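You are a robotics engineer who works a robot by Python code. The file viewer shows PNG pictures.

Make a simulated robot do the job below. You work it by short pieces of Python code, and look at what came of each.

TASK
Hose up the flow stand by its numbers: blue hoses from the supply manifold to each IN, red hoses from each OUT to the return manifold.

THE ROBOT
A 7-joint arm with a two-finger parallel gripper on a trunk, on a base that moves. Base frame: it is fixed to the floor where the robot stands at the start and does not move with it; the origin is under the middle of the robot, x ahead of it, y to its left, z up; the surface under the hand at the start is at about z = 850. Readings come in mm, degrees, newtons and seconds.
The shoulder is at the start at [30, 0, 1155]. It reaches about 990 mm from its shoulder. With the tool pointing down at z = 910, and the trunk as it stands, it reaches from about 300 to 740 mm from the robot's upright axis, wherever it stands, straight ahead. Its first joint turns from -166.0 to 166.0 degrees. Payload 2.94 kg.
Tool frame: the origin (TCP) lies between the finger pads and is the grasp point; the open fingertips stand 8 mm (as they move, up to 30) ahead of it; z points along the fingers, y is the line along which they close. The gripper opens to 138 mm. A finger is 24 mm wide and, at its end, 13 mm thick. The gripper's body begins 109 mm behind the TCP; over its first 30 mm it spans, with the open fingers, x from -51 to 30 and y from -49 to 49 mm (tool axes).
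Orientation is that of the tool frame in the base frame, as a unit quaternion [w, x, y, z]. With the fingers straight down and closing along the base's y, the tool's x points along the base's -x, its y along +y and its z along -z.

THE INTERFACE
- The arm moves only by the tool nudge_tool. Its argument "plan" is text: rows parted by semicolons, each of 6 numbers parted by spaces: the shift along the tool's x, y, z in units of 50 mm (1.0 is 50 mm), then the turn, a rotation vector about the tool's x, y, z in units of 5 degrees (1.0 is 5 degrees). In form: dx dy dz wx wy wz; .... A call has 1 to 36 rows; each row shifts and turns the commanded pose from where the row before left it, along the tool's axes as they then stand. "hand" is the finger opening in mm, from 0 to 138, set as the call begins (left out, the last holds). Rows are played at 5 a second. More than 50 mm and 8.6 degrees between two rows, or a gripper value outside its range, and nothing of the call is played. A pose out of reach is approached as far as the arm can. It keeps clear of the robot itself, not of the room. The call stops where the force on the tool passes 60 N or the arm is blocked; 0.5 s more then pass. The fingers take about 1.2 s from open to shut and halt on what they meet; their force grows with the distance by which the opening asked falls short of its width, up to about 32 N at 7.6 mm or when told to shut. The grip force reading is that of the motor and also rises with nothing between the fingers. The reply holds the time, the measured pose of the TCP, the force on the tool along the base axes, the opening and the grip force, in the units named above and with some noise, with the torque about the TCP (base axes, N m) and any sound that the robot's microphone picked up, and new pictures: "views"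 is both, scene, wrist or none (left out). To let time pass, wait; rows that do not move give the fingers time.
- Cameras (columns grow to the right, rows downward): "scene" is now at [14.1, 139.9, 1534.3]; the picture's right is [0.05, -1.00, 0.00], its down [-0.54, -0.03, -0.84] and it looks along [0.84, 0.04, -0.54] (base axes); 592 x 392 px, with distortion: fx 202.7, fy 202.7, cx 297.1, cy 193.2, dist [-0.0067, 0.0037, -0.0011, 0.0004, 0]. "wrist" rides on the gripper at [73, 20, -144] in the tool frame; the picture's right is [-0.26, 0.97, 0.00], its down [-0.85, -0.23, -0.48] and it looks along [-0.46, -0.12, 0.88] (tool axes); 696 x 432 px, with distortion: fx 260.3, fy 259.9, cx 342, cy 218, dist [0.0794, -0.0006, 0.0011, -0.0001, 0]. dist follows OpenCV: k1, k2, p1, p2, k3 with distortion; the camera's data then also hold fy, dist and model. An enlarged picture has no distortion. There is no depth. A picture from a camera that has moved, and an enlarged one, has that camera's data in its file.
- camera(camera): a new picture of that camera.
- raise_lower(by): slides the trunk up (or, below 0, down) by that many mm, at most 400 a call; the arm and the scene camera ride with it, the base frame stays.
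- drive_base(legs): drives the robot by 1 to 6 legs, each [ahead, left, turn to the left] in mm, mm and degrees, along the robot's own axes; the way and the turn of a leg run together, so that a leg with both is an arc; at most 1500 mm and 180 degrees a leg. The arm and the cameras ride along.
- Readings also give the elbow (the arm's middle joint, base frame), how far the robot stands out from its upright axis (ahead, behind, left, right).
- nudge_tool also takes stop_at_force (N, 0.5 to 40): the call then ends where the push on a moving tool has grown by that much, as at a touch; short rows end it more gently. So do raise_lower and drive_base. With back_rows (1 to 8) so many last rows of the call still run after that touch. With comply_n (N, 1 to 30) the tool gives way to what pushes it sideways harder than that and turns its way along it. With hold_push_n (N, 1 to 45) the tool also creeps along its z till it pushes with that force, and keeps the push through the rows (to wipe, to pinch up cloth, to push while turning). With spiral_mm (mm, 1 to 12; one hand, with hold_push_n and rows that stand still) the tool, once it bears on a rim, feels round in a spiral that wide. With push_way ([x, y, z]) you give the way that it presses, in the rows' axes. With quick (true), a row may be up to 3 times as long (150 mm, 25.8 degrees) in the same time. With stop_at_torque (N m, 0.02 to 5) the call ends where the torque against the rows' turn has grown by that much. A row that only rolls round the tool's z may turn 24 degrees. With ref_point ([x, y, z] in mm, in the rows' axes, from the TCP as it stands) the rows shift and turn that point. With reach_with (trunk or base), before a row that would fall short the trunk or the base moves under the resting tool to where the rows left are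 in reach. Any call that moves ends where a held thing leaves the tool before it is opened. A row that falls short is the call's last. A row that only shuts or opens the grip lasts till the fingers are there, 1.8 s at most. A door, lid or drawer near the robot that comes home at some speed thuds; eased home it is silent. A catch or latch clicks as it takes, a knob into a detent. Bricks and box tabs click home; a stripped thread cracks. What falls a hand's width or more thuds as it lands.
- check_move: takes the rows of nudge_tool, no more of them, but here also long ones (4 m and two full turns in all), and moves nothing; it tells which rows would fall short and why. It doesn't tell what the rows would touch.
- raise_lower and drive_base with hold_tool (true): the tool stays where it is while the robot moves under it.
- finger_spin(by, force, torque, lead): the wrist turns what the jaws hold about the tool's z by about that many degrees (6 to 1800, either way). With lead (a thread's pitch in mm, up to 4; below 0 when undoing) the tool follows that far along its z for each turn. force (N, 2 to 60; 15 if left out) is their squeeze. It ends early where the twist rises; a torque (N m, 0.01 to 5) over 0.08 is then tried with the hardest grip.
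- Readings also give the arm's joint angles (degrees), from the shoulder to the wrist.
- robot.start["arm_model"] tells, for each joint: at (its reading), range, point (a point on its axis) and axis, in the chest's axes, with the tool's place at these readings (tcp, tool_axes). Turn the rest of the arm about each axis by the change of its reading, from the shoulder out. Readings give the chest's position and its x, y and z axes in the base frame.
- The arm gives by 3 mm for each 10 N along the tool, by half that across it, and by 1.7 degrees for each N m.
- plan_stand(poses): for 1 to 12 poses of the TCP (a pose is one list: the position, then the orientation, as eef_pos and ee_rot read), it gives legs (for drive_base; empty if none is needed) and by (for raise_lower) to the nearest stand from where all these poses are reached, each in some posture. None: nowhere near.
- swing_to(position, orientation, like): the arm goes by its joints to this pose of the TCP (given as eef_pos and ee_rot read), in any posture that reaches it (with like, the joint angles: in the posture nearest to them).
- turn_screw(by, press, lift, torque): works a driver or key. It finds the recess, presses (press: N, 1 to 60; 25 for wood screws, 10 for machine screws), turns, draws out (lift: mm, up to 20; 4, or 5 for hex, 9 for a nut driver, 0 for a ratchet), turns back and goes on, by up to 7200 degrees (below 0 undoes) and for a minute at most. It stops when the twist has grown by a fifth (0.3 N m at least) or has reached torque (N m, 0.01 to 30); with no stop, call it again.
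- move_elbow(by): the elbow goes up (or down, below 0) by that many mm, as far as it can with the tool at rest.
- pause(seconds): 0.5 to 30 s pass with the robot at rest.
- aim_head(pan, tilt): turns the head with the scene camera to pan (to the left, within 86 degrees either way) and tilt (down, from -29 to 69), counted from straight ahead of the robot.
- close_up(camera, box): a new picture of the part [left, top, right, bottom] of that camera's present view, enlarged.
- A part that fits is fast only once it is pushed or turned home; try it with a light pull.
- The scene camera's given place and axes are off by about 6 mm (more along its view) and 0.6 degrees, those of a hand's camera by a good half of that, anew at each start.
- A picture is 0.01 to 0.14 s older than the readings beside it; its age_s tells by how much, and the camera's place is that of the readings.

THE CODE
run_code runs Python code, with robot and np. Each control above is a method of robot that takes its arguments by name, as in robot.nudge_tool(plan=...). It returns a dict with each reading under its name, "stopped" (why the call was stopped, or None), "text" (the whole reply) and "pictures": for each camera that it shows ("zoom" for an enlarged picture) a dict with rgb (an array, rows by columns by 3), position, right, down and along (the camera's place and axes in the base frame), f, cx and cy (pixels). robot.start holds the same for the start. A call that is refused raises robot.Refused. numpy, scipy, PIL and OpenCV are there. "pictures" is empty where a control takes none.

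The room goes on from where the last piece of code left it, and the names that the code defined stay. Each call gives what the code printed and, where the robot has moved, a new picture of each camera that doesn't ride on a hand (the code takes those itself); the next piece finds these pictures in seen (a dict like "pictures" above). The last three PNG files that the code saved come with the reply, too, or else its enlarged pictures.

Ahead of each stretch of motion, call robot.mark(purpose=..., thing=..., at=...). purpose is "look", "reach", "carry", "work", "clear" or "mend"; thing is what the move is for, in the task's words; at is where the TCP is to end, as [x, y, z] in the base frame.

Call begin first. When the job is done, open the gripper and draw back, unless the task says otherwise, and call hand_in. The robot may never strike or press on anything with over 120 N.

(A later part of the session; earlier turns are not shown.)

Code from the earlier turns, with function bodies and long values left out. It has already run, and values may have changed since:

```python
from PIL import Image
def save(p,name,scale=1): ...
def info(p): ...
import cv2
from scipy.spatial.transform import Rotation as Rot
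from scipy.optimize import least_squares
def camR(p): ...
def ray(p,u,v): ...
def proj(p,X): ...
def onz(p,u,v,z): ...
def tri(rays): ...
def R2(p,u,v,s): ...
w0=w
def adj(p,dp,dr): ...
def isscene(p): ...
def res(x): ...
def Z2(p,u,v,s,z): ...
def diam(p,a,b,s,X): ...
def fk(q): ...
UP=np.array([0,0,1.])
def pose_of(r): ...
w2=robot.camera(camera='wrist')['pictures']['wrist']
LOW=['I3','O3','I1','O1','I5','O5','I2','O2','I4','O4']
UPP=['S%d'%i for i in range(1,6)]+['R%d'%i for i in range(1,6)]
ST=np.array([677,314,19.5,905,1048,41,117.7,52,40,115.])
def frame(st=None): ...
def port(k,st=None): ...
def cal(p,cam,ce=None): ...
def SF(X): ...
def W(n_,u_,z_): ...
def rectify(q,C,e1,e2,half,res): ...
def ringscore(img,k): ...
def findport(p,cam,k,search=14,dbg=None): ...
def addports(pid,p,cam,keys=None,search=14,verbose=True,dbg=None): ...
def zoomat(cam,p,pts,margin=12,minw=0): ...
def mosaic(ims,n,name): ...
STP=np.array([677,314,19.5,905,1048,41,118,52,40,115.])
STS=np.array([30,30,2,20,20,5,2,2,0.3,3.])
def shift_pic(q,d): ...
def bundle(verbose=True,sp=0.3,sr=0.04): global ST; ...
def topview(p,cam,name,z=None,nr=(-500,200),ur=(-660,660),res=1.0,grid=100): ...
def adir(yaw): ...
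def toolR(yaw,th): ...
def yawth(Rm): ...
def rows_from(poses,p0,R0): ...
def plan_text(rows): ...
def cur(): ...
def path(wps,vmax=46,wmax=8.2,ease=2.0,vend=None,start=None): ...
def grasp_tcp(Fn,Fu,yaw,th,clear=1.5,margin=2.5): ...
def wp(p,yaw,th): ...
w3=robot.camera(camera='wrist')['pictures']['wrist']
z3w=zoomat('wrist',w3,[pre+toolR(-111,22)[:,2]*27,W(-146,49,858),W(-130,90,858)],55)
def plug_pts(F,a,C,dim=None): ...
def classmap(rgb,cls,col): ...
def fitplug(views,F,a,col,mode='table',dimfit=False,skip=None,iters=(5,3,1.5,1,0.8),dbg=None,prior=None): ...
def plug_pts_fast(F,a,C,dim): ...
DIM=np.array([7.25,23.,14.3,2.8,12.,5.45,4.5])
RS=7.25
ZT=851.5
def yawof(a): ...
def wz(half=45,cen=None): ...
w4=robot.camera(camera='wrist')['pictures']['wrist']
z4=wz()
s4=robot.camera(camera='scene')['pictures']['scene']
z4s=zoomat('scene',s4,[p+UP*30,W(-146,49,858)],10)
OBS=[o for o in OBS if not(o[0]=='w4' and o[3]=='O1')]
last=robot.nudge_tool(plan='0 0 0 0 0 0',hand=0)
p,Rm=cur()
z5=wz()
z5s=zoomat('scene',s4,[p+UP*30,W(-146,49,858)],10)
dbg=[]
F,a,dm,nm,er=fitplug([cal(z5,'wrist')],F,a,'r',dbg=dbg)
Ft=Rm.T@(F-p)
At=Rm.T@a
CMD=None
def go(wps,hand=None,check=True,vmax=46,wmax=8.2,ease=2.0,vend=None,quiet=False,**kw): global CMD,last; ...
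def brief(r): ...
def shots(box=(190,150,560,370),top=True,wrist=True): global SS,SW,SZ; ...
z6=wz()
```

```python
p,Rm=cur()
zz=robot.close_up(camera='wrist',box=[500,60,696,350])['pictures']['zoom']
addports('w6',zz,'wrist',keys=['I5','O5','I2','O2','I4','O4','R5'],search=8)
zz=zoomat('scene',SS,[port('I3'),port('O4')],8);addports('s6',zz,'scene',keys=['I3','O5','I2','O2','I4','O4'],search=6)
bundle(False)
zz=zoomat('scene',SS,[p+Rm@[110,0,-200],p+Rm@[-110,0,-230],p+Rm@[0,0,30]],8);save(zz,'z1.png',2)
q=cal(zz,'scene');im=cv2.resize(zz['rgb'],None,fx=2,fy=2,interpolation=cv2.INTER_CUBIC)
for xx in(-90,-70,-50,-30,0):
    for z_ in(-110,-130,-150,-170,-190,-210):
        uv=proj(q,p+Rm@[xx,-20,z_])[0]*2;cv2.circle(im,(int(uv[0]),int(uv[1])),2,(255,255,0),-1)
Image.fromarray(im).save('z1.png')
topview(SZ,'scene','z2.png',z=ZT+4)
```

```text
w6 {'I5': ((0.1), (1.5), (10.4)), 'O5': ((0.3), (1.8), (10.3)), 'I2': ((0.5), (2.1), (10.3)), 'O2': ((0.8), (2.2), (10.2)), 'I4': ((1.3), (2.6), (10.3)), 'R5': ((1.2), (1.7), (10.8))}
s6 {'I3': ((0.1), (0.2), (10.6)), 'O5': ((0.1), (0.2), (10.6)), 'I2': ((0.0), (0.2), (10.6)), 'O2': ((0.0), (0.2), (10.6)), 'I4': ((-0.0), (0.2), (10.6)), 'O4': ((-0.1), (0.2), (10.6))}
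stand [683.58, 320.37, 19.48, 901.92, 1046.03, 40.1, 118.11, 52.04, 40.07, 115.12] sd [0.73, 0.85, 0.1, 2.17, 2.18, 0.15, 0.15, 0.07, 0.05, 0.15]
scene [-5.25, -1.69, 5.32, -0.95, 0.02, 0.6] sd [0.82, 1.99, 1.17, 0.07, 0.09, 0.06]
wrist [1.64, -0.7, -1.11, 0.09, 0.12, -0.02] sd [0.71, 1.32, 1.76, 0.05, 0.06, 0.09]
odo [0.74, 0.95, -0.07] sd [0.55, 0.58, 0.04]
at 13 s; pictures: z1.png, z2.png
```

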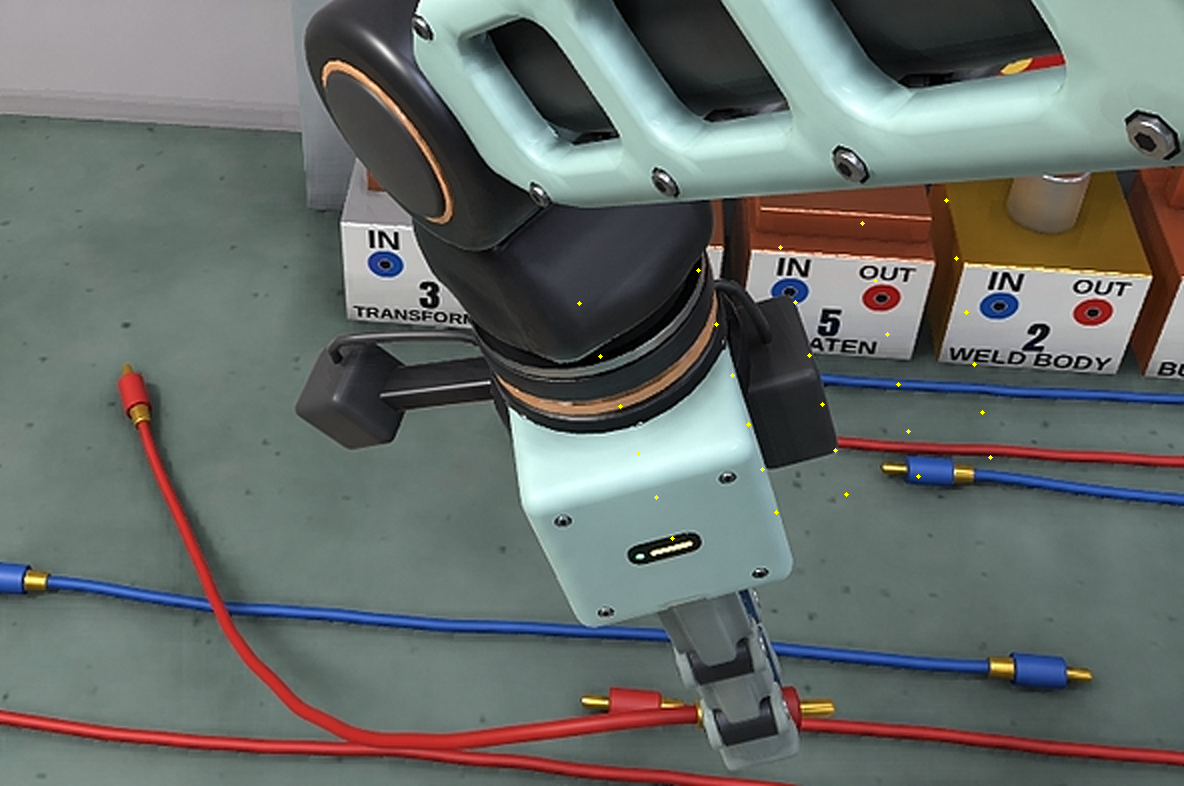

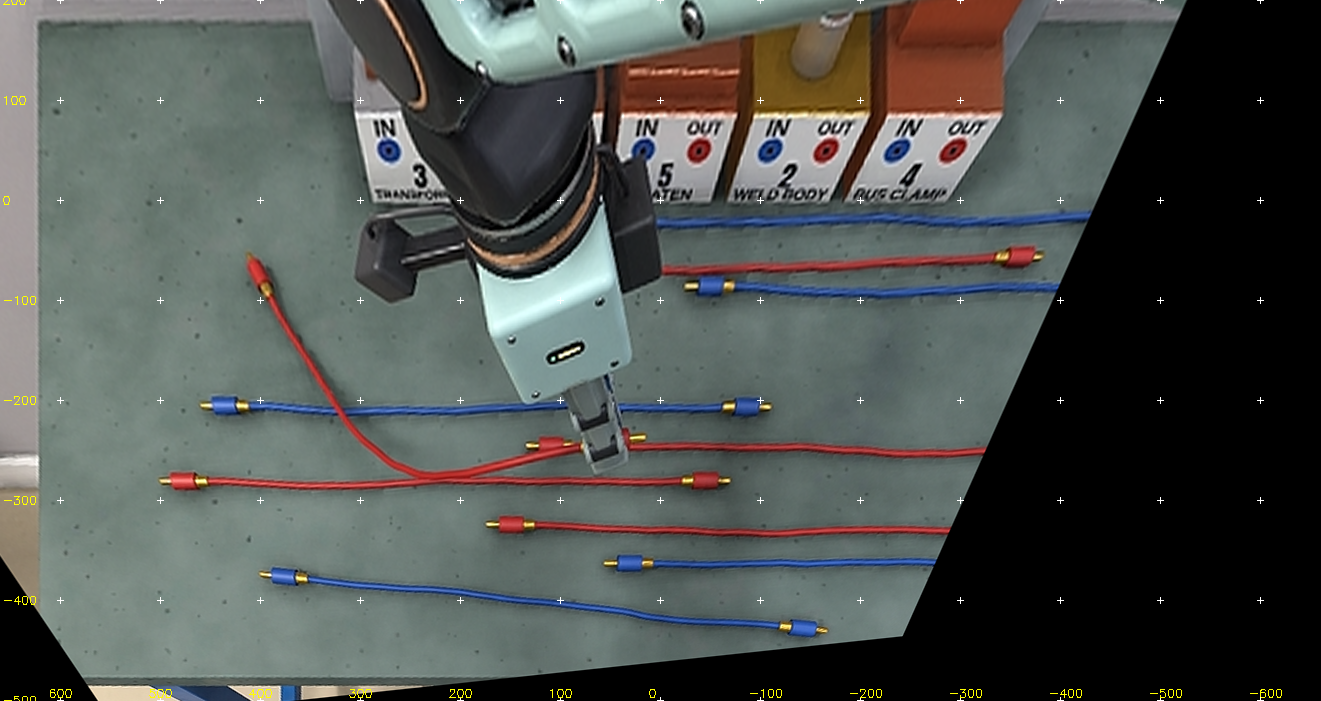

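```python
def plug_tcp(k,gap,Ft,At,du=0,dz=0):
    """TCP waypoint with the sleeve front 'gap' before the face of port k"""
    th=np.degrees(np.arctan2(At[2],-At[0]));Rm=toolR(0,th);o,n,u=frame()
    return wp(port(k)-n*gap+u*du+UP*dz-Rm@Ft,0,th)
e=plug_tcp('O3',14.3+16,Ft,At);print(e)
go([(-240,165,1025,-38,18),(-110,208,950,-4,e[4]),e])
shots((200,150,400,300))
z7=wz(50,(337,215));save(z7,'z3.png',2)
```

```text
(np.float64(-52.61107261452032), np.float64(209.46103777166647), np.float64(924.6634327081639), 0, np.float64(18.238950934069923))
t 16.0 stop None F [0.2, -0.1, 0.6] T [0.02, -0.02, 0.03] open 14.6 grip 31.7 q [-12.0, 43.9, 15.1, 89.8, -32.1, 33.9, 46.6] chest z 1155.7
   stand frame [-51.4 207.3 924.2] [-0.3 18.6] asked [-52.6 209.5 924.7   0.   18.2] rows 13
at 16 s; pictures: scene, z1.png, z2.png, z3.png
```

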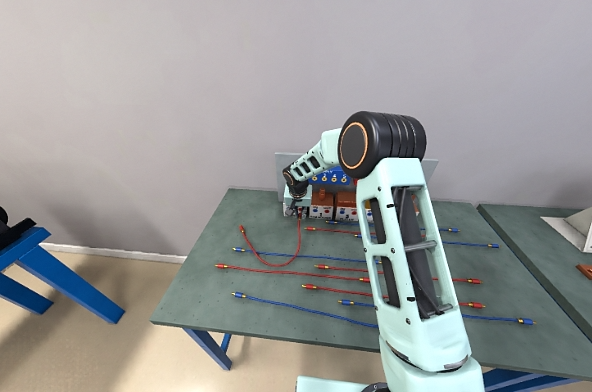

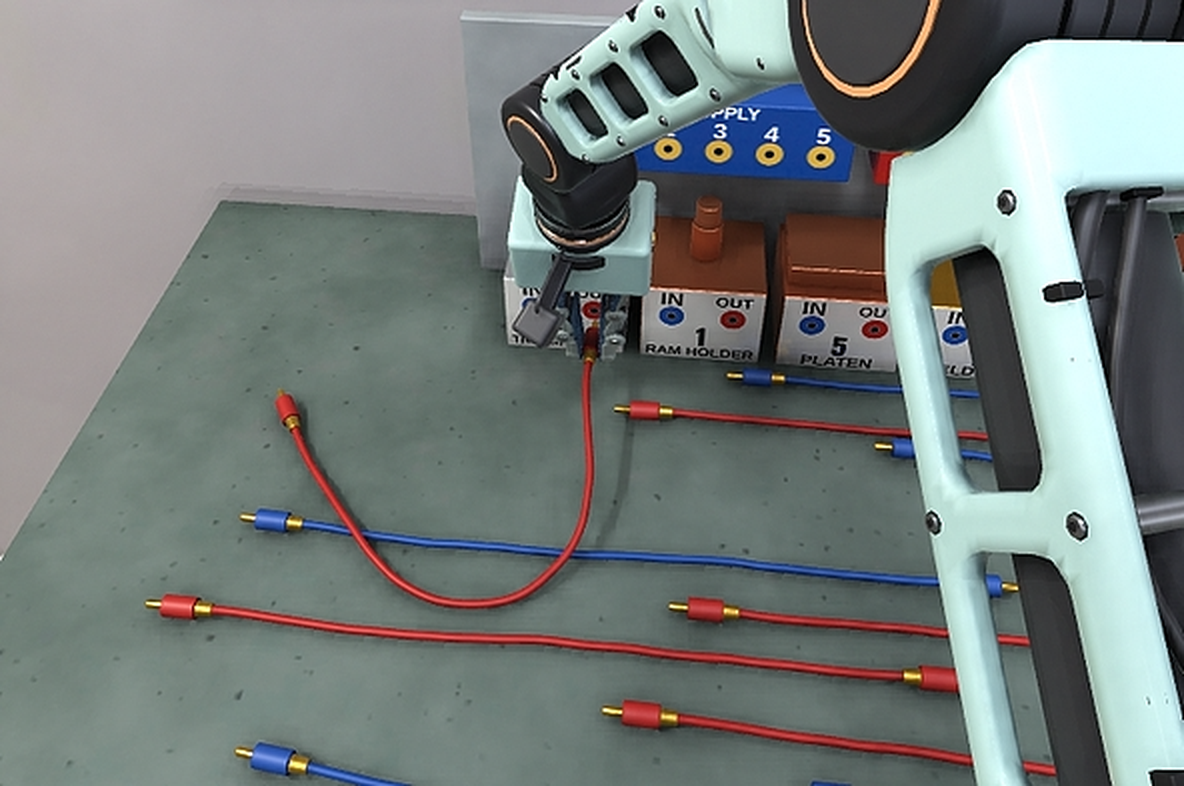

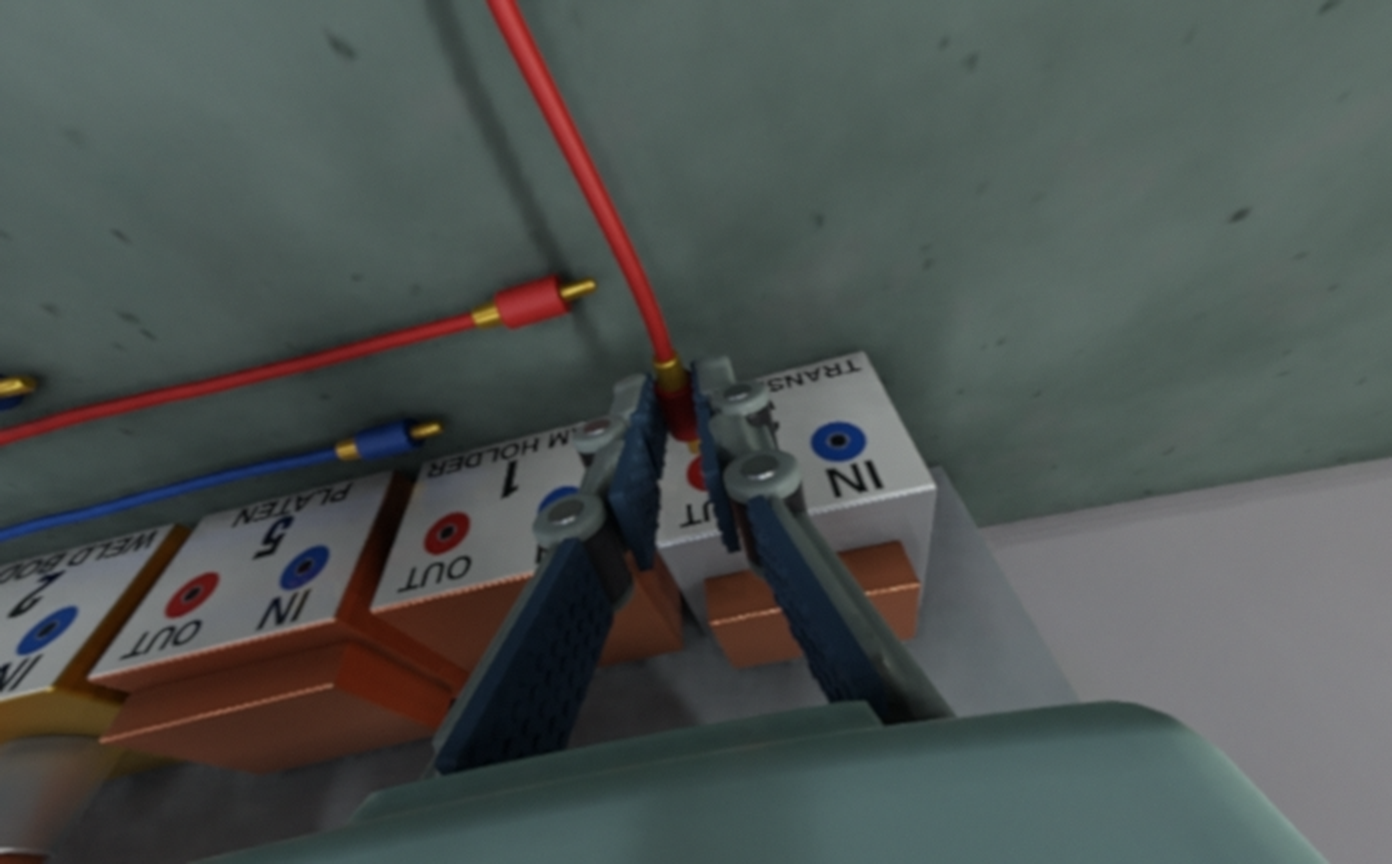

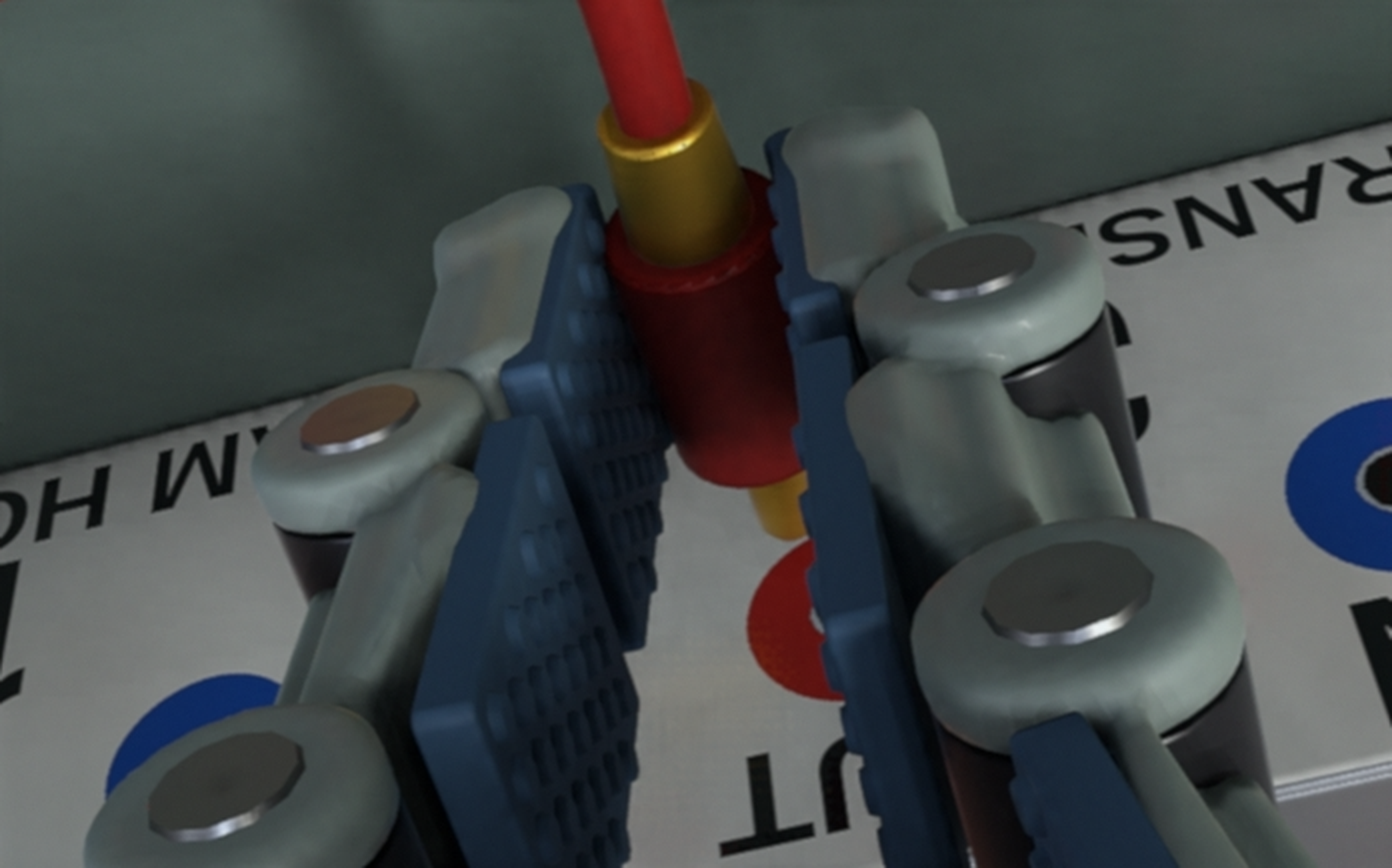

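```python
zz=robot.close_up(camera='wrist',box=[330,160,500,280])['pictures']['zoom'];dbg=[]
addports('w7',zz,'wrist',keys=['I3'],search=6,dbg=dbg);zI3=zz
zz=robot.close_up(camera='wrist',box=[0,190,310,360])['pictures']['zoom']
addports('w7',zz,'wrist',keys=['O1','I5','O5','I2'],search=6,dbg=dbg)
zs=zoomat('scene',SS,[port('I3'),port('O5'),port('S3'),W(-50,200,880)],6);addports('s7',zs,'scene',keys=['I1','O1','I5','S2','S3','S4','S5'],search=6)
bundle(False)
o_,n_,u_=frame()
im=rectify(cal(zI3,'wrist'),port('I3')-UP*25,-u_,-UP,(35,40),10);Image.fromarray(im).save('z1.png')
col=im[:,150:300].mean(1).mean(1);print('bottom edge below port',np.argmin(np.diff(col[600:]))/10+60-40+25)
def toolpose_from_pic(p):
    """tool pose that goes with a wrist picture"""
    M=camR(p).T;Rt=M@CAMR.T;return np.array(p['position'])-Rt@CAMP,Rt
p0_,R0_=pose_of(robot.start);CAMR=R0_.T@camR(w0).T;CAMP=R0_.T@(w0['position']-p0_);print(CAMP,CAMR.round(4).tolist())
print(SF(toolpose_from_pic(SW)[0]),np.array(yawth(toolpose_from_pic(SW)[1])),SF(cur()[0]))
for pic in(z4,z5):
    pt,Rt=toolpose_from_pic(pic);F,a,dm,nm,er=fitplug([cal(pic,'wrist')],pt+Rt@Ft-UP*((pt+Rt@Ft)[2]-ZT-RS),adir(-112),'r');print(Rt.T@(F-pt),(Rt.T@a).round(3).tolist(),nm,er)
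zs2_=zoomat('scene',SS,[port('O3')+UP*15,W(-70,210,890)],6);save(zs2_,'z2.png',2)
```

```text
w7 {'I3': ((0.5), (0.8), (10.7))}
w7 {'O1': ((2.8), (0.7), (10.6)), 'I5': ((3.6), (0.7), (10.6)), 'O5': ((4.2), (0.7), (10.6)), 'I2': ((5.0), (0.7), (10.6))}
s7 {'I1': ((0.3), (0.3), (10.6)), 'O1': ((0.3), (0.3), (10.6)), 'I5': ((0.4), (0.3), (10.6)), 'S2': ((0.3), (0.3), (10.6)), 'S3': ((0.4), (0.3), (10.6)), 'S4': ((0.4), (0.3), (10.6)), 'S5': ((0.5), (0.3), (10.6))}
stand [682.73, 319.02, 19.4, 900.79, 1044.56, 40.13, 117.9, 51.95, 40.01, 114.94] sd [0.35, 0.44, 0.07, 1.76, 1.66, 0.12, 0.12, 0.06, 0.04, 0.12]
scene [-5.2, -0.0, 6.91, -0.95, 0.09, 0.65] sd [0.63, 1.68, 0.71, 0.06, 0.06, 0.05]
wrist [1.46, -1.02, 1.12, 0.09, 0.08, 0.06] sd [0.33, 1.22, 1.15, 0.04, 0.05, 0.06]
odo [0.34, 0.82, -0.07] sd [0.49, 0.55, 0.04]
bottom edge below port 48.0
[  73.9   19.1 -144.2] [[-0.2619, -0.8495, -0.458], [0.9651, -0.2311, -0.1233], [-0.0011, -0.4743, 0.8804]]
[-49.9 208.3 926.7] [-0.3 18.5] [-50.4 208.3 924.2]
[-13.1   0.3  30.3] [-0.949, 0.001, 0.316] 57 0.07556050601518083
[-11.9  -0.3  28.5] [-0.949, -0.003, 0.316] 40 0.10152766160567184
at 16 s; pictures: z1.png, z2.png
```

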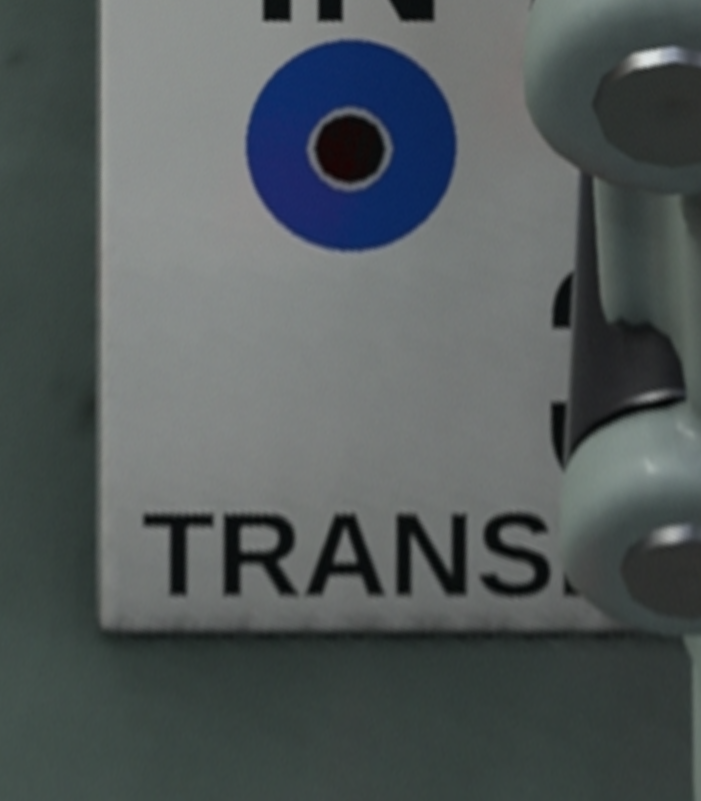

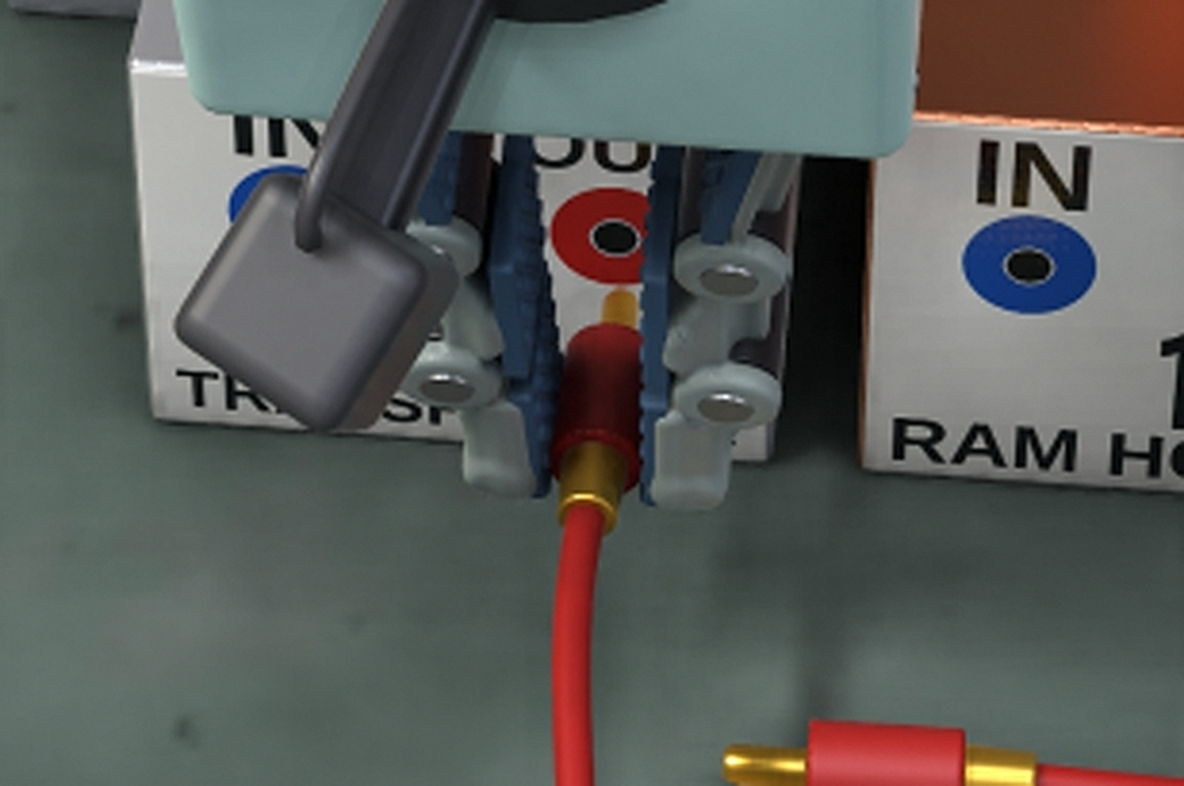

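```python
for i in range(5):
    r=robot.camera(camera='wrist');pt,Rt=toolpose_from_pic(r['pictures']['wrist'])
    print(r.get('time'),SF(pt),np.round(yawth(Rt),2).tolist(),SF(r['eef_pos']) if 'eef_pos' in r else None)
print(r['text'])
for pic in(z7,zI3,zz): print(SF(toolpose_from_pic(pic)[0]))
print(SF(CMD[0]))
```

```text
None [-49.9 208.3 926.7] [-0.34, 18.54] None
None [-49.9 208.3 926.7] [-0.34, 18.54] None
None [-49.9 208.3 926.7] [-0.34, 18.54] None
None [-49.9 208.3 926.7] [-0.34, 18.54] None
None [-49.9 208.3 926.7] [-0.34, 18.54] None
taken
[-49.9 208.3 926.7]
[-49.9 208.3 926.7]
[-49.9 208.3 926.7]
[-51.6 210.4 924.7]
at 16 s; pictures: none, as the robot has not moved
```

```python
CAMP=np.array([73.,20,-144])
for nm,pic,rd in[('w0',w0,[261.3,345.1,1323.3]),('w2',w2,[177.2,503.3,1322.7]),('w3',w3,[530.8,361.7,940.4]),('w4',w4,[526.4,340.2,881.9]),('z5',z5,[526.1,340.8,881.5]),('z6',z6,W(-359.4,86.9,1060.6)),('z7',z7,last['eef_pos'])]:
    pt,Rt=toolpose_from_pic(pic);print(nm,pt,pt-np.array(rd),np.round(yawth(Rt),2).tolist())
pf,Rf,_=fk(np.array(last['joint angles']));Rc=np.array(last['chest axes']).T
print(Rc@pf+last['chest position'],last['eef_pos'])
bundle(True,sp=0.7,sr=0.12)
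```

```text
w0 [ 260.4  344.2 1323.5] [-0.9 -0.9  0.2] [-19.4, 0.0]
w2 [ 178.6  504.  1324.5] [1.4 0.7 1.8] [0.1, 0.24]
w3 [529.4 361.  940.3] [-1.4 -0.7 -0.1] [-110.98, 21.8]
w4 [526.3 341.2 883.3] [-0.1  1.   1.4] [-112.06, 18.44]
z5 [526.6 340.4 882. ] [ 0.5 -0.4  0.5] [-112.09, 18.41]
z6 [ 316.4  281.2 1061.1] [ 1.6 -0.4  0.5] [-80.05, 18.08]
z7 [565.9 497.8 926.6] [-0.1 -0.9  2.4] [-0.34, 18.54]
[565.8 497.3 925.6] [566.0, 498.7, 924.2]
s2 11 rms mm 0.05 [0.31, -0.05, -0.29, 0.0, -0.0, 0.02]
s2 12 rms mm 0.03 [0.31, -0.05, -0.29, 0.0, -0.0, 0.02]
w2 17 rms mm 0.03 [-0.47, -0.57, -0.3, -0.13, 0.16, -0.02]
s0 10 rms mm 0.11 [-0.23, 0.17, 0.1, 0.03, 0.03, -0.03]
s0 12 rms mm 0.07 [-0.23, 0.17, 0.1, 0.03, 0.03, -0.03]
w0 14 rms mm 0.06 [0.25, -0.13, 0.31, 0.03, -0.07, 0.06]
w0 15 rms mm 0.05 [0.25, -0.13, 0.31, 0.03, -0.07, 0.06]
w3 4 rms mm 0.03 [0.22, -0.19, 0.28, -0.02, -0.03, -0.1]
s3 1 rms mm 0.05 [0.06, 0.03, -0.09, -0.0, 0.01, -0.01]
s3 2 rms mm 0.03 [0.06, 0.03, -0.09, -0.0, 0.01, -0.01]
w4 3 rms mm 0.01 [-0.15, -0.29, 0.03, -0.03, -0.0, 0.01]
w6 6 rms mm 0.05 [-0.06, 0.47, 0.15, -0.02, -0.08, 0.06]
s6 6 rms mm 0.01 [-0.18, -0.01, 0.15, -0.01, 0.0, -0.01]
w7 1 rms mm 0.01 [0.14, 0.45, -0.41, -0.02, 0.01, 0.01]
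w7 4 rms mm 0.02 [0.14, 0.45, -0.41, -0.02, 0.01, 0.01]
s7 7 rms mm 0.03 [0.09, 0.1, 0.07, -0.0, 0.01, 0.01]
stand [682.59, 319.33, 19.45, 901.66, 1045.39, 40.1, 117.86, 51.93, 39.99, 114.9] sd [0.68, 0.84, 0.12, 2.17, 2.06, 0.19, 0.18, 0.09, 0.07, 0.19]
scene [-5.15, -0.34, 6.56, -0.92, 0.07, 0.62] sd [1.01, 2.02, 1.17, 0.1, 0.11, 0.09]
wrist [1.43, -0.74, 0.57, 0.07, 0.09, 0.03] sd [0.57, 1.43, 1.48, 0.08, 0.09, 0.11]
odo [0.33, 0.68, -0.06] sd [0.87, 0.87, 0.09]
at 16 s; pictures: none, as the robot has not moved
```

```python
STP[5:]=[40,118,52,40,115];STS[5:]=[.05,.02,.02,.01,.03]
XTRA=[lambda st,ce:(st[3]-48.3-851.7)/0.7]
bundle(False,sp=0.5,sr=0.08)
ZT=ST[3]-48.3;RS=7.35;DIM[0]=7.3;print('table',ZT)
def register(obs,cam='wrist',k0=None):
    """obs: list of (pic,port,uv). how far the stand, as this camera sees it, lies from the model (at port k0)"""
    C=port(k0)
    def res(x):
        Rz=Rot.from_rotvec(np.radians(x[3:])).as_matrix();out=[x[:3]/1.5,x[3:]/0.1]
        for p,k,uv in obs:
            q=cal(p,cam);X=C+Rz@(port(k)-C)+x[:3];out.append((proj(q,X)[0]-uv)*((X-q['position'])@q['along'])/q['f']/0.1)
        return np.concatenate(out)
    s=least_squares(res,np.zeros(6),loss='soft_l1');o,n,u=frame()
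    return s.x[:3],np.array([s.x[:3]@n,s.x[:3]@u,s.x[2]]),np.abs(s.fun[6:]).max()*0.1
for pid,k0 in[('w3','O1'),('w4','O1'),('w6','O5'),('w7','O3')]:
    print(pid,register([(o[2],o[3],o[4]) for o in OBS if o[0]==pid],k0=k0)[1:])
for pic in(z3w,z4,z5):
    pt,Rt=toolpose_from_pic(pic);F,a,dm,nm,er=fitplug([cal(pic,'wrist')],W(-149,51,ZT+RS),adir(-112),'r');print(SF(F),Rt.T@(F-pt),(Rt.T@a).round(3).tolist(),nm,er)
Ft=Rt.T@(F-pt);At=Rt.T@a
pt,Rt=toolpose_from_pic(z7);tip=pt+Rt@(Ft+At*14.3);print('tip',SF(tip),'port',SF(port('O3')))
```

```text
stand [682.9, 319.11, 19.42, 900.03, 1043.99, 40.01, 117.99, 52.0, 40.01, 115.0] sd [0.36, 0.64, 0.09, 0.65, 0.65, 0.05, 0.02, 0.02, 0.01, 0.02]
scene [-5.21, 0.64, 6.8, -0.93, 0.08, 0.64] sd [0.78, 1.05, 0.52, 0.07, 0.08, 0.07]
wrist [1.35, -1.71, 1.44, 0.08, 0.09, 0.05] sd [0.39, 0.62, 0.58, 0.06, 0.07, 0.08]
odo [0.3, 0.51, -0.07] sd [0.67, 0.64, 0.07]
table 851.7283864383602
w3 (array([-0.1,  0.4, -0.2]), np.float64(0.044023621891183994))
w4 (array([0.2, 0.3, 0.1]), np.float64(0.010972257483372253))
w6 (array([-0.4, -0.5, -0.6]), np.float64(0.08149231204987836))
w7 (array([-0.5, -0.3,  0.6]), np.float64(0.014542188157075114))
[-147.6   52.4  859.1] [-8.5 -2.  90.9] [-0.928, -0.029, 0.371] 56 0.13668286312230268
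[-147.2   52.4  859.1] [-12.8   1.5  29.8] [-0.949, -0.005, 0.316] 57 0.09678221513417602
[-147.1   53.4  859.1] [-11.6   0.8  28. ] [-0.949, -0.004, 0.316] 40 0.08548606465519429
tip [-16.7 207.9 903.8] port [  0. 210. 900.]
at 16 s; pictures: none, as the robot has not moved
```

```python
def settled():
    global SW,CMD
    SW=robot.camera(camera='wrist')['pictures']['wrist'];CMD=toolpose_from_pic(SW);return CMD
def moves(steps,hand=None,drot=None,**kw):
    """steps: shifts (n,u,z) in the stand's axes, one per row"""
    global last,CMD
    p0,R0=CMD if CMD is not None else settled();o,n,u=frame();poses=[];p=p0.copy()
    for s in steps: p=p+n*s[0]+u*s[1]+UP*s[2];poses.append((p,R0 if drot is None else drot))
    a=dict(plan=plan_text(rows_from(poses,p0,R0)),**kw)
    if hand is not None: a['hand']=hand
    last=robot.nudge_tool(**a);CMD=None if last['stopped'] else poses[-1];brief(last);o,n,u=frame();f=np.array(last['contact_force']);print('   F(n,u,z)',np.array([f@n,f@u,f[2]]));return last
def gapnow(k):
    pt,Rt=toolpose_from_pic(robot.camera(camera='wrist')['pictures']['wrist']);return SF(pt+Rt@Ft)-SF(port(k))
Ft=np.array([-12.2,0.8,28.9])
settled();robot.mark(purpose='work',thing='red hose plug into OUT 3',at=W(-21,210,924).round().tolist())
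moves([(4,1.8,-2.3),(5,0,0),(4,0,0)]+[(2.5,0,0)]*8,drot=toolR(0,18.3),stop_at_force=12)
print(gapnow('O3'))
save(wz(50,(337,215)),'z1.png',2);save(zoomat('scene',SS,[port('O3')+UP*15,W(-70,210,890)],6),'z2.png',2)
```

```text
t 18.4 stop stopped in row 8: the force on the tool changed by as much as was asked; the commanded pose now lies on the row's line, as far along as the tool got F [-1.7, -1.3, -0.8] T [-0.03, 0.08, 0.0] open 14.6 grip 32.2 q [-11.6, 46.8, 16.0, 84.8, -31.1, 36.9, 44.0] chest z 1155.6
   F(n,u,z) [-2.  -0.7 -0.8]
[-16.3   2.7  -0.5]
at 18 s; pictures: scene, z1.png, z2.png
```

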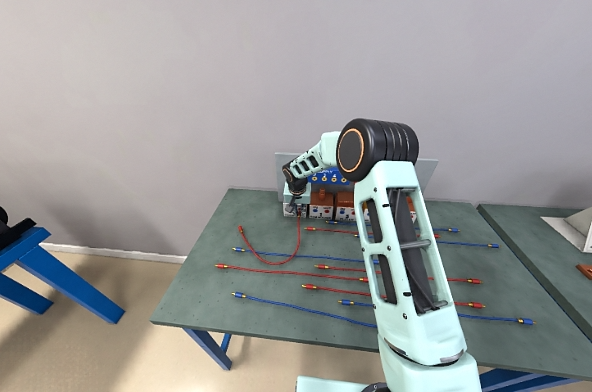

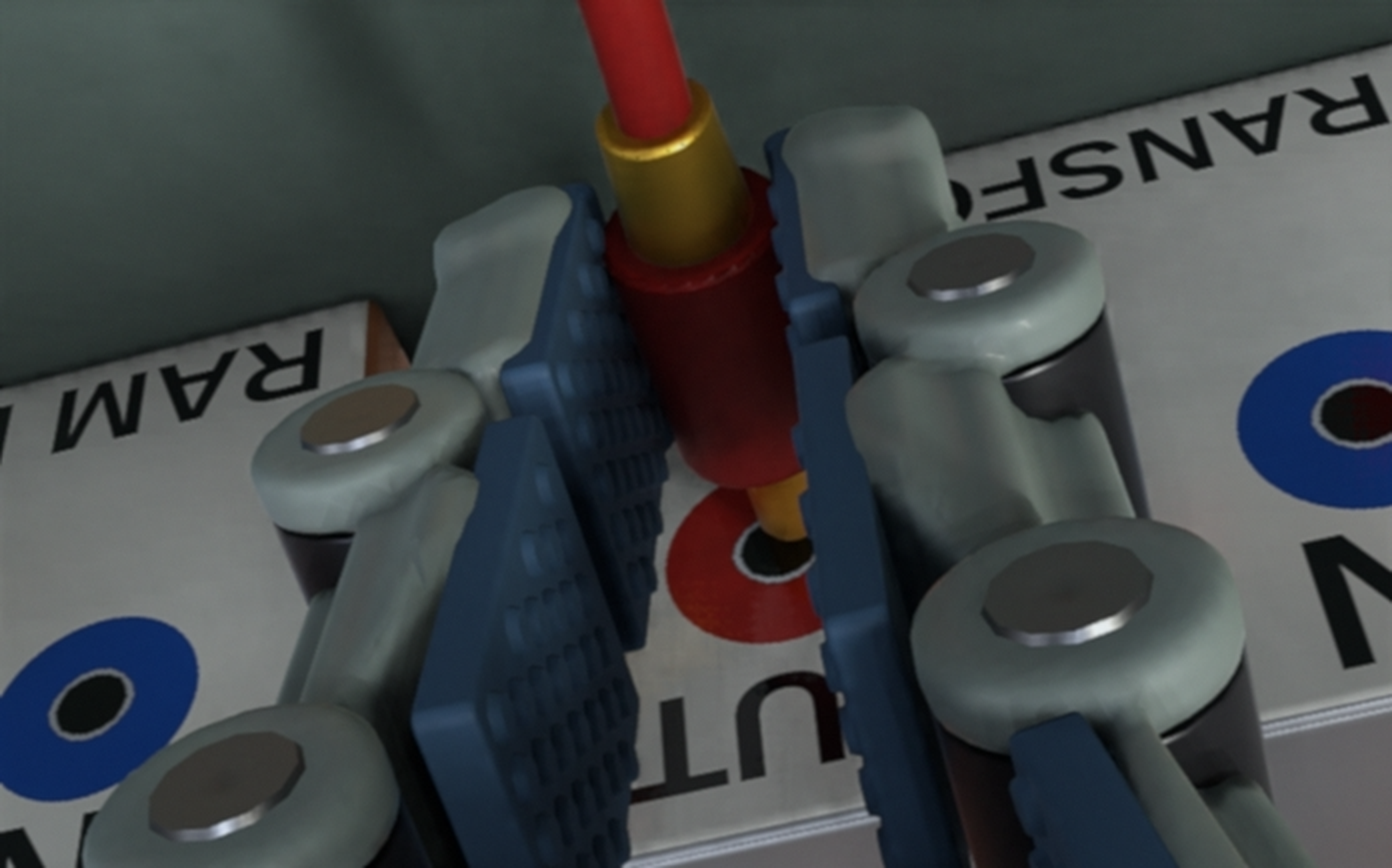

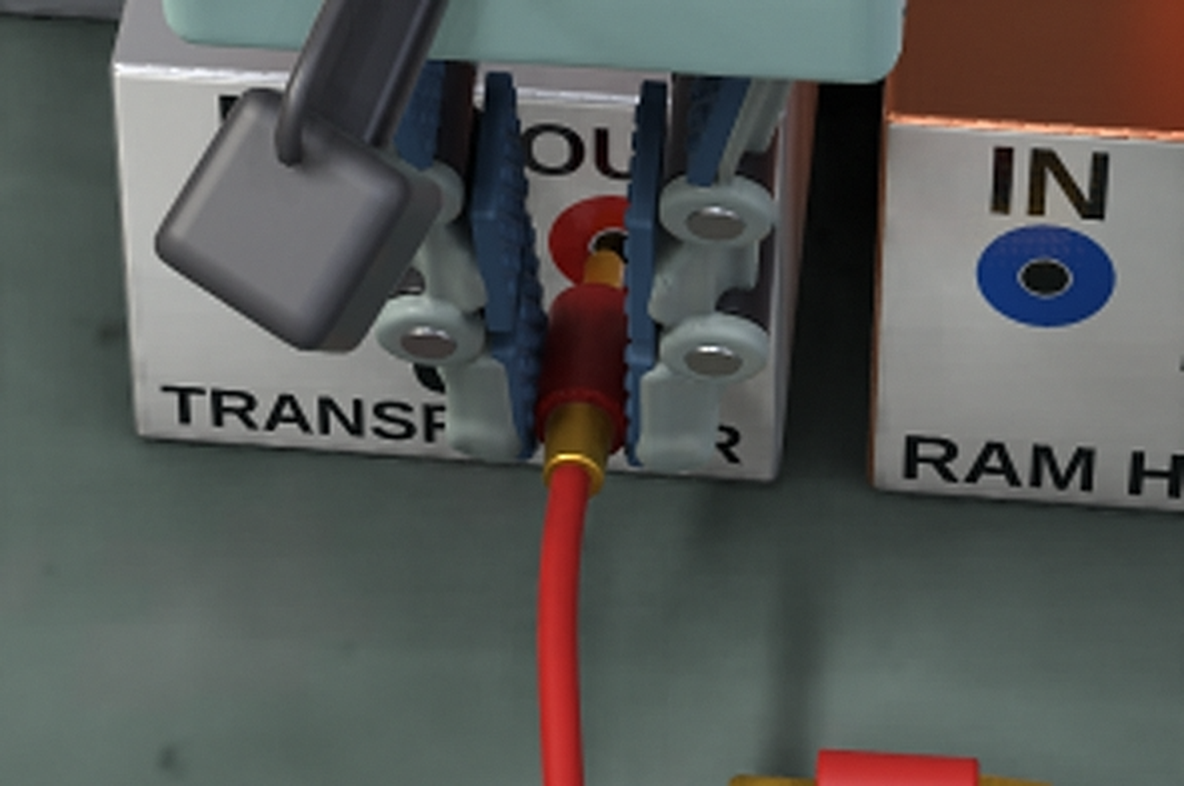

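```python
def seeports(k0,keys=None,search=5,pid=None):
    """register the stand in the hand camera; returns the offset of the seen stand from the model"""
    settled();q=cal(SW,'wrist');cand=[]
    for k in keys or LOW+UPP:
        if (port(k)-q['position'])@q['along']<50: continue
        uv=proj(q,port(k))[0]
        if 15<uv[0]<680 and 15<uv[1]<365 and np.linalg.norm(port(k)-q['position'])<520: cand.append((uv[0],k))
    cand.sort();ks=[k for _,k in cand];obs=[]
    while ks:
        grp=[ks.pop(0)]
        while ks and np.ptp(proj(q,[port(k) for k in grp+[ks[0]]]),axis=0).max()<150: grp.append(ks.pop(0))
        z=zoomat('wrist',SW,[port(k) for k in grp],30)
        for k in grp:
            f=findport(z,'wrist',k,search)
            if f is not None and abs(f[2]-10.5)<0.35:
                obs.append(({a:b for a,b in z.items() if a!='rgb'},k,f[0]))
                if pid: OBS.append((pid,'wrist')+obs[-1])
    if not obs: print('no ports seen');return np.zeros(3)
    d,ds,e=register(obs,k0=k0);print('ports',[o[1] for o in obs],'offset',np.round(ds,2).tolist(),'err %.2f'%e);return d
d=seeports('O3',pid='w8');pt,Rt=CMD
print('F rel port',SF(pt+Rt@Ft-d)-SF(port('O3')),np.round(yawth(Rt),2).tolist(),'reading',SF(last['eef_pos']),'pic',SF(pt))
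z8=wz(20,(345,222));save(z8,'z1.png',2);print(info(z8))
```

```text
ports ['O5', 'I5', 'O1', 'I1', 'I3'] offset [-1.29, 0.48, 0.36] err 0.03
F rel port [-15.    2.2  -0.8] [0.26, 17.59] reading [-36.1 211.9 921.1] pic [-36.7 211.9 923.4]
({'position': array([ 464.4,  488.2, 1038.5]), 'right': array([-0.1,  1. ,  0.1]), 'down': array([0.7, 0. , 0.7]), 'along': array([ 0.7,  0.1, -0.7]), 'f': 2818.7, 'cx': 315.5, 'cy': 173.7, 'age_s': 0.049}, (434, 696, 3))
at 18 s; pictures: z1.png
```

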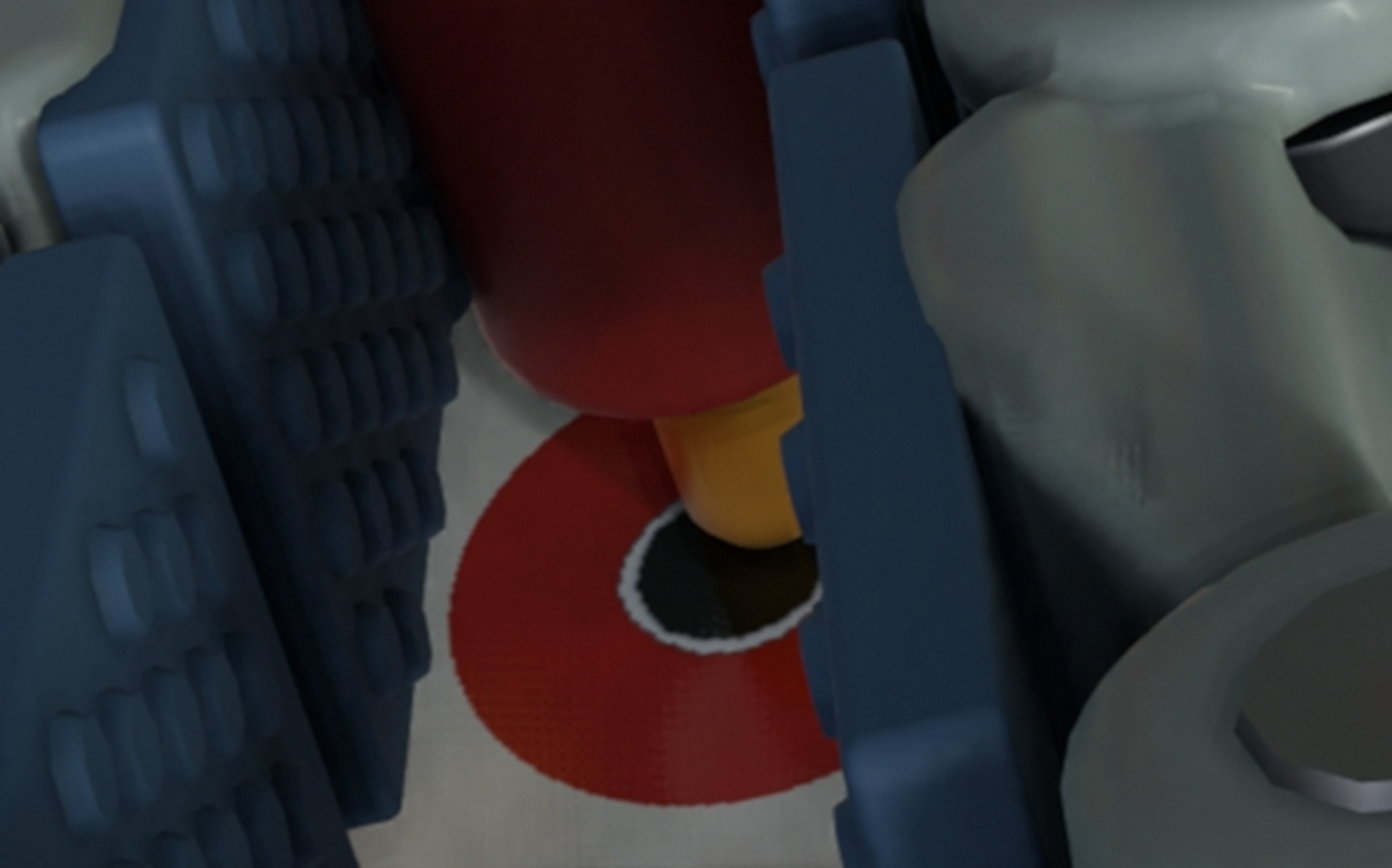

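```python
moves([(-1,-2.3,1.3),(0,0,0),(1.5,0,0)]+[(2.5,0,0)]*8,stop_at_force=14)
d=seeports('O3',pid='w9');pt,Rt=CMD
print('F rel port',SF(pt+Rt@Ft-d)-SF(port('O3')),np.round(yawth(Rt),2).tolist(),'reading',SF(last['eef_pos']),'pic',SF(pt))
save(wz(50,(337,215)),'z1.png',2);save(zoomat('scene',SS,[port('O3')+UP*15,W(-70,210,890)],6),'z2.png',2)
```

```text
t 21.3 stop stopped in row 11: the force on the tool changed by as much as was asked; the commanded pose now lies on the row's line, as far along as the tool got F [-3.9, 0.5, 0.1] T [0.04, 0.07, 0.08] open 14.6 grip 31.8 q [-10.7, 48.1, 16.6, 81.7, -30.3, 38.3, 41.8] chest z 1155.6
   >> heard: snap
   F(n,u,z) [-3.5  1.8  0.1]
ports ['O5', 'I5', 'O1', 'I1', 'I3'] offset [0.46, -0.48, 0.17] err 0.02
F rel port [-2.   0.3  1.7] [0.31, 17.57] reading [-24.2 210.5 925.4] pic [-21.9 209.  925.7]
at 21 s; pictures: scene, z1.png, z2.png
```

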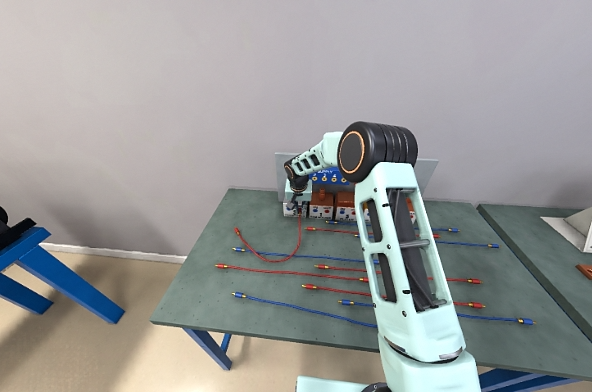

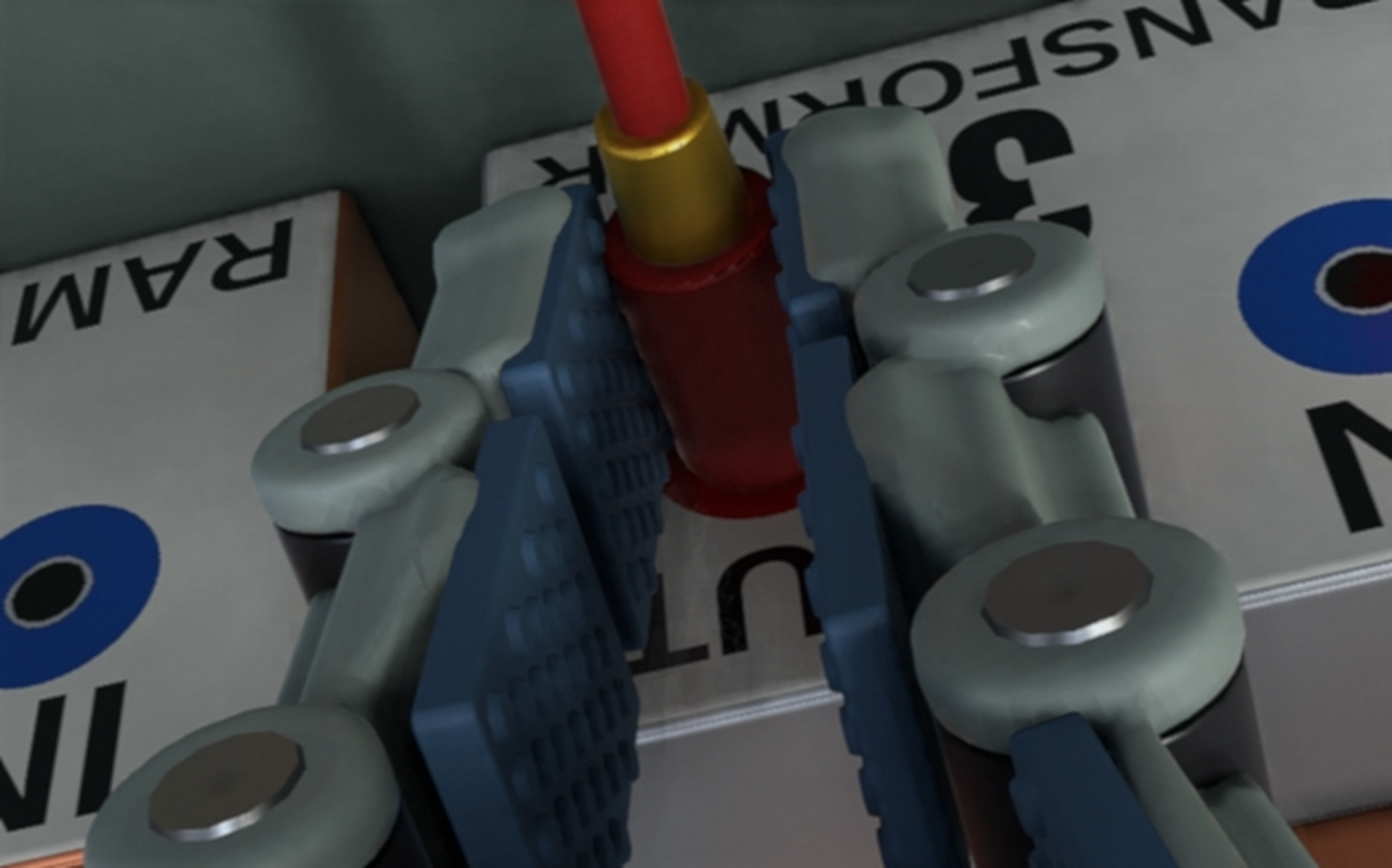

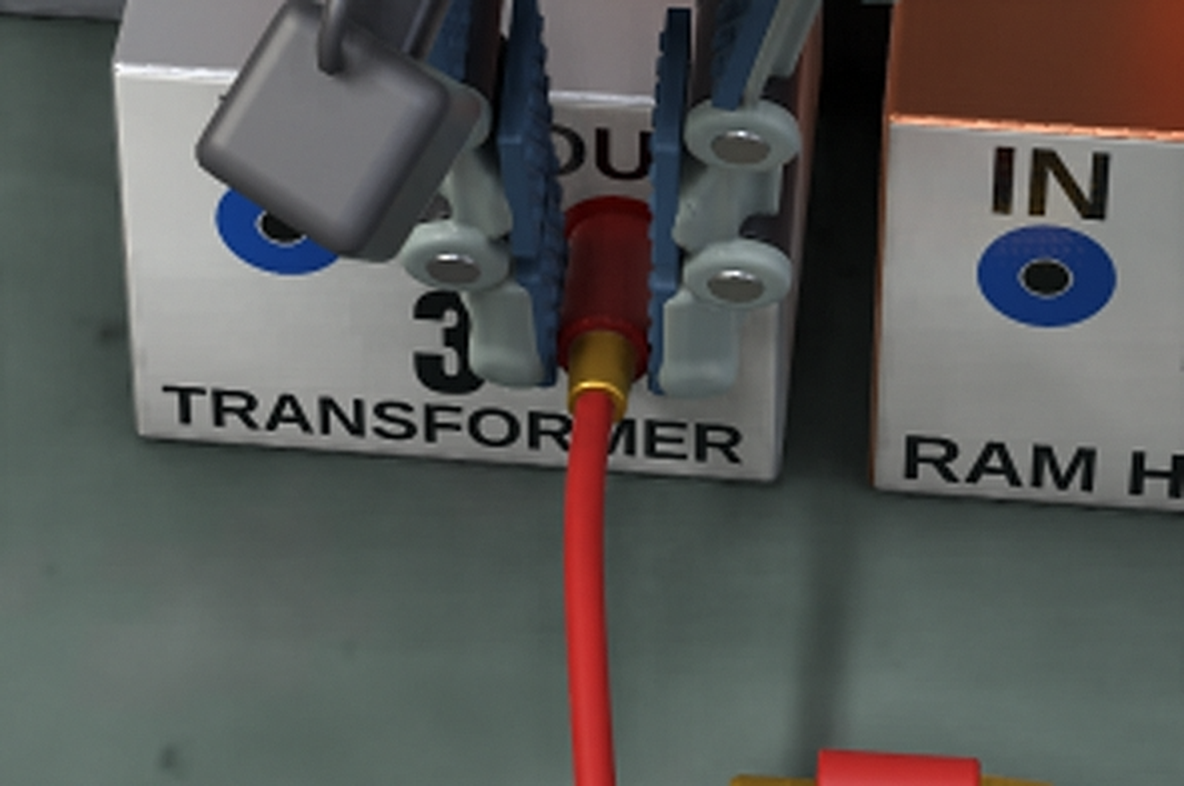

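```python
Ft_home=Rt.T@(port('O3')+d-pt);print(Ft_home)
moves([(-0.8,0,0)]*3+[(0,0,0)]*2,stop_at_force=9)
d=seeports('O3');pt,Rt=CMD
print('F rel port',SF(pt+Rt@Ft_home-d)-SF(port('O3')))
```

```text
[-13.6   0.5  31.1]
t 22.4 stop None F [0.6, 2.0, 1.3] T [0.08, -0.08, 0.06] open 14.6 grip 31.7 q [-11.0, 47.6, 16.1, 82.8, -30.8, 37.0, 42.5] chest z 1155.7
   >> mean force: [0.56, 1.8, 0.91]
   F(n,u,z) [1.2 1.7 1.3]
ports ['O5', 'I5', 'O1', 'I1', 'I3'] offset [-1.2, -1.13, -0.33] err 0.02
F rel port [-0.  -0.  -0.1]
at 22 s; pictures: scene, 098_zoom.png, 099_zoom.png, 100_zoom.png
```

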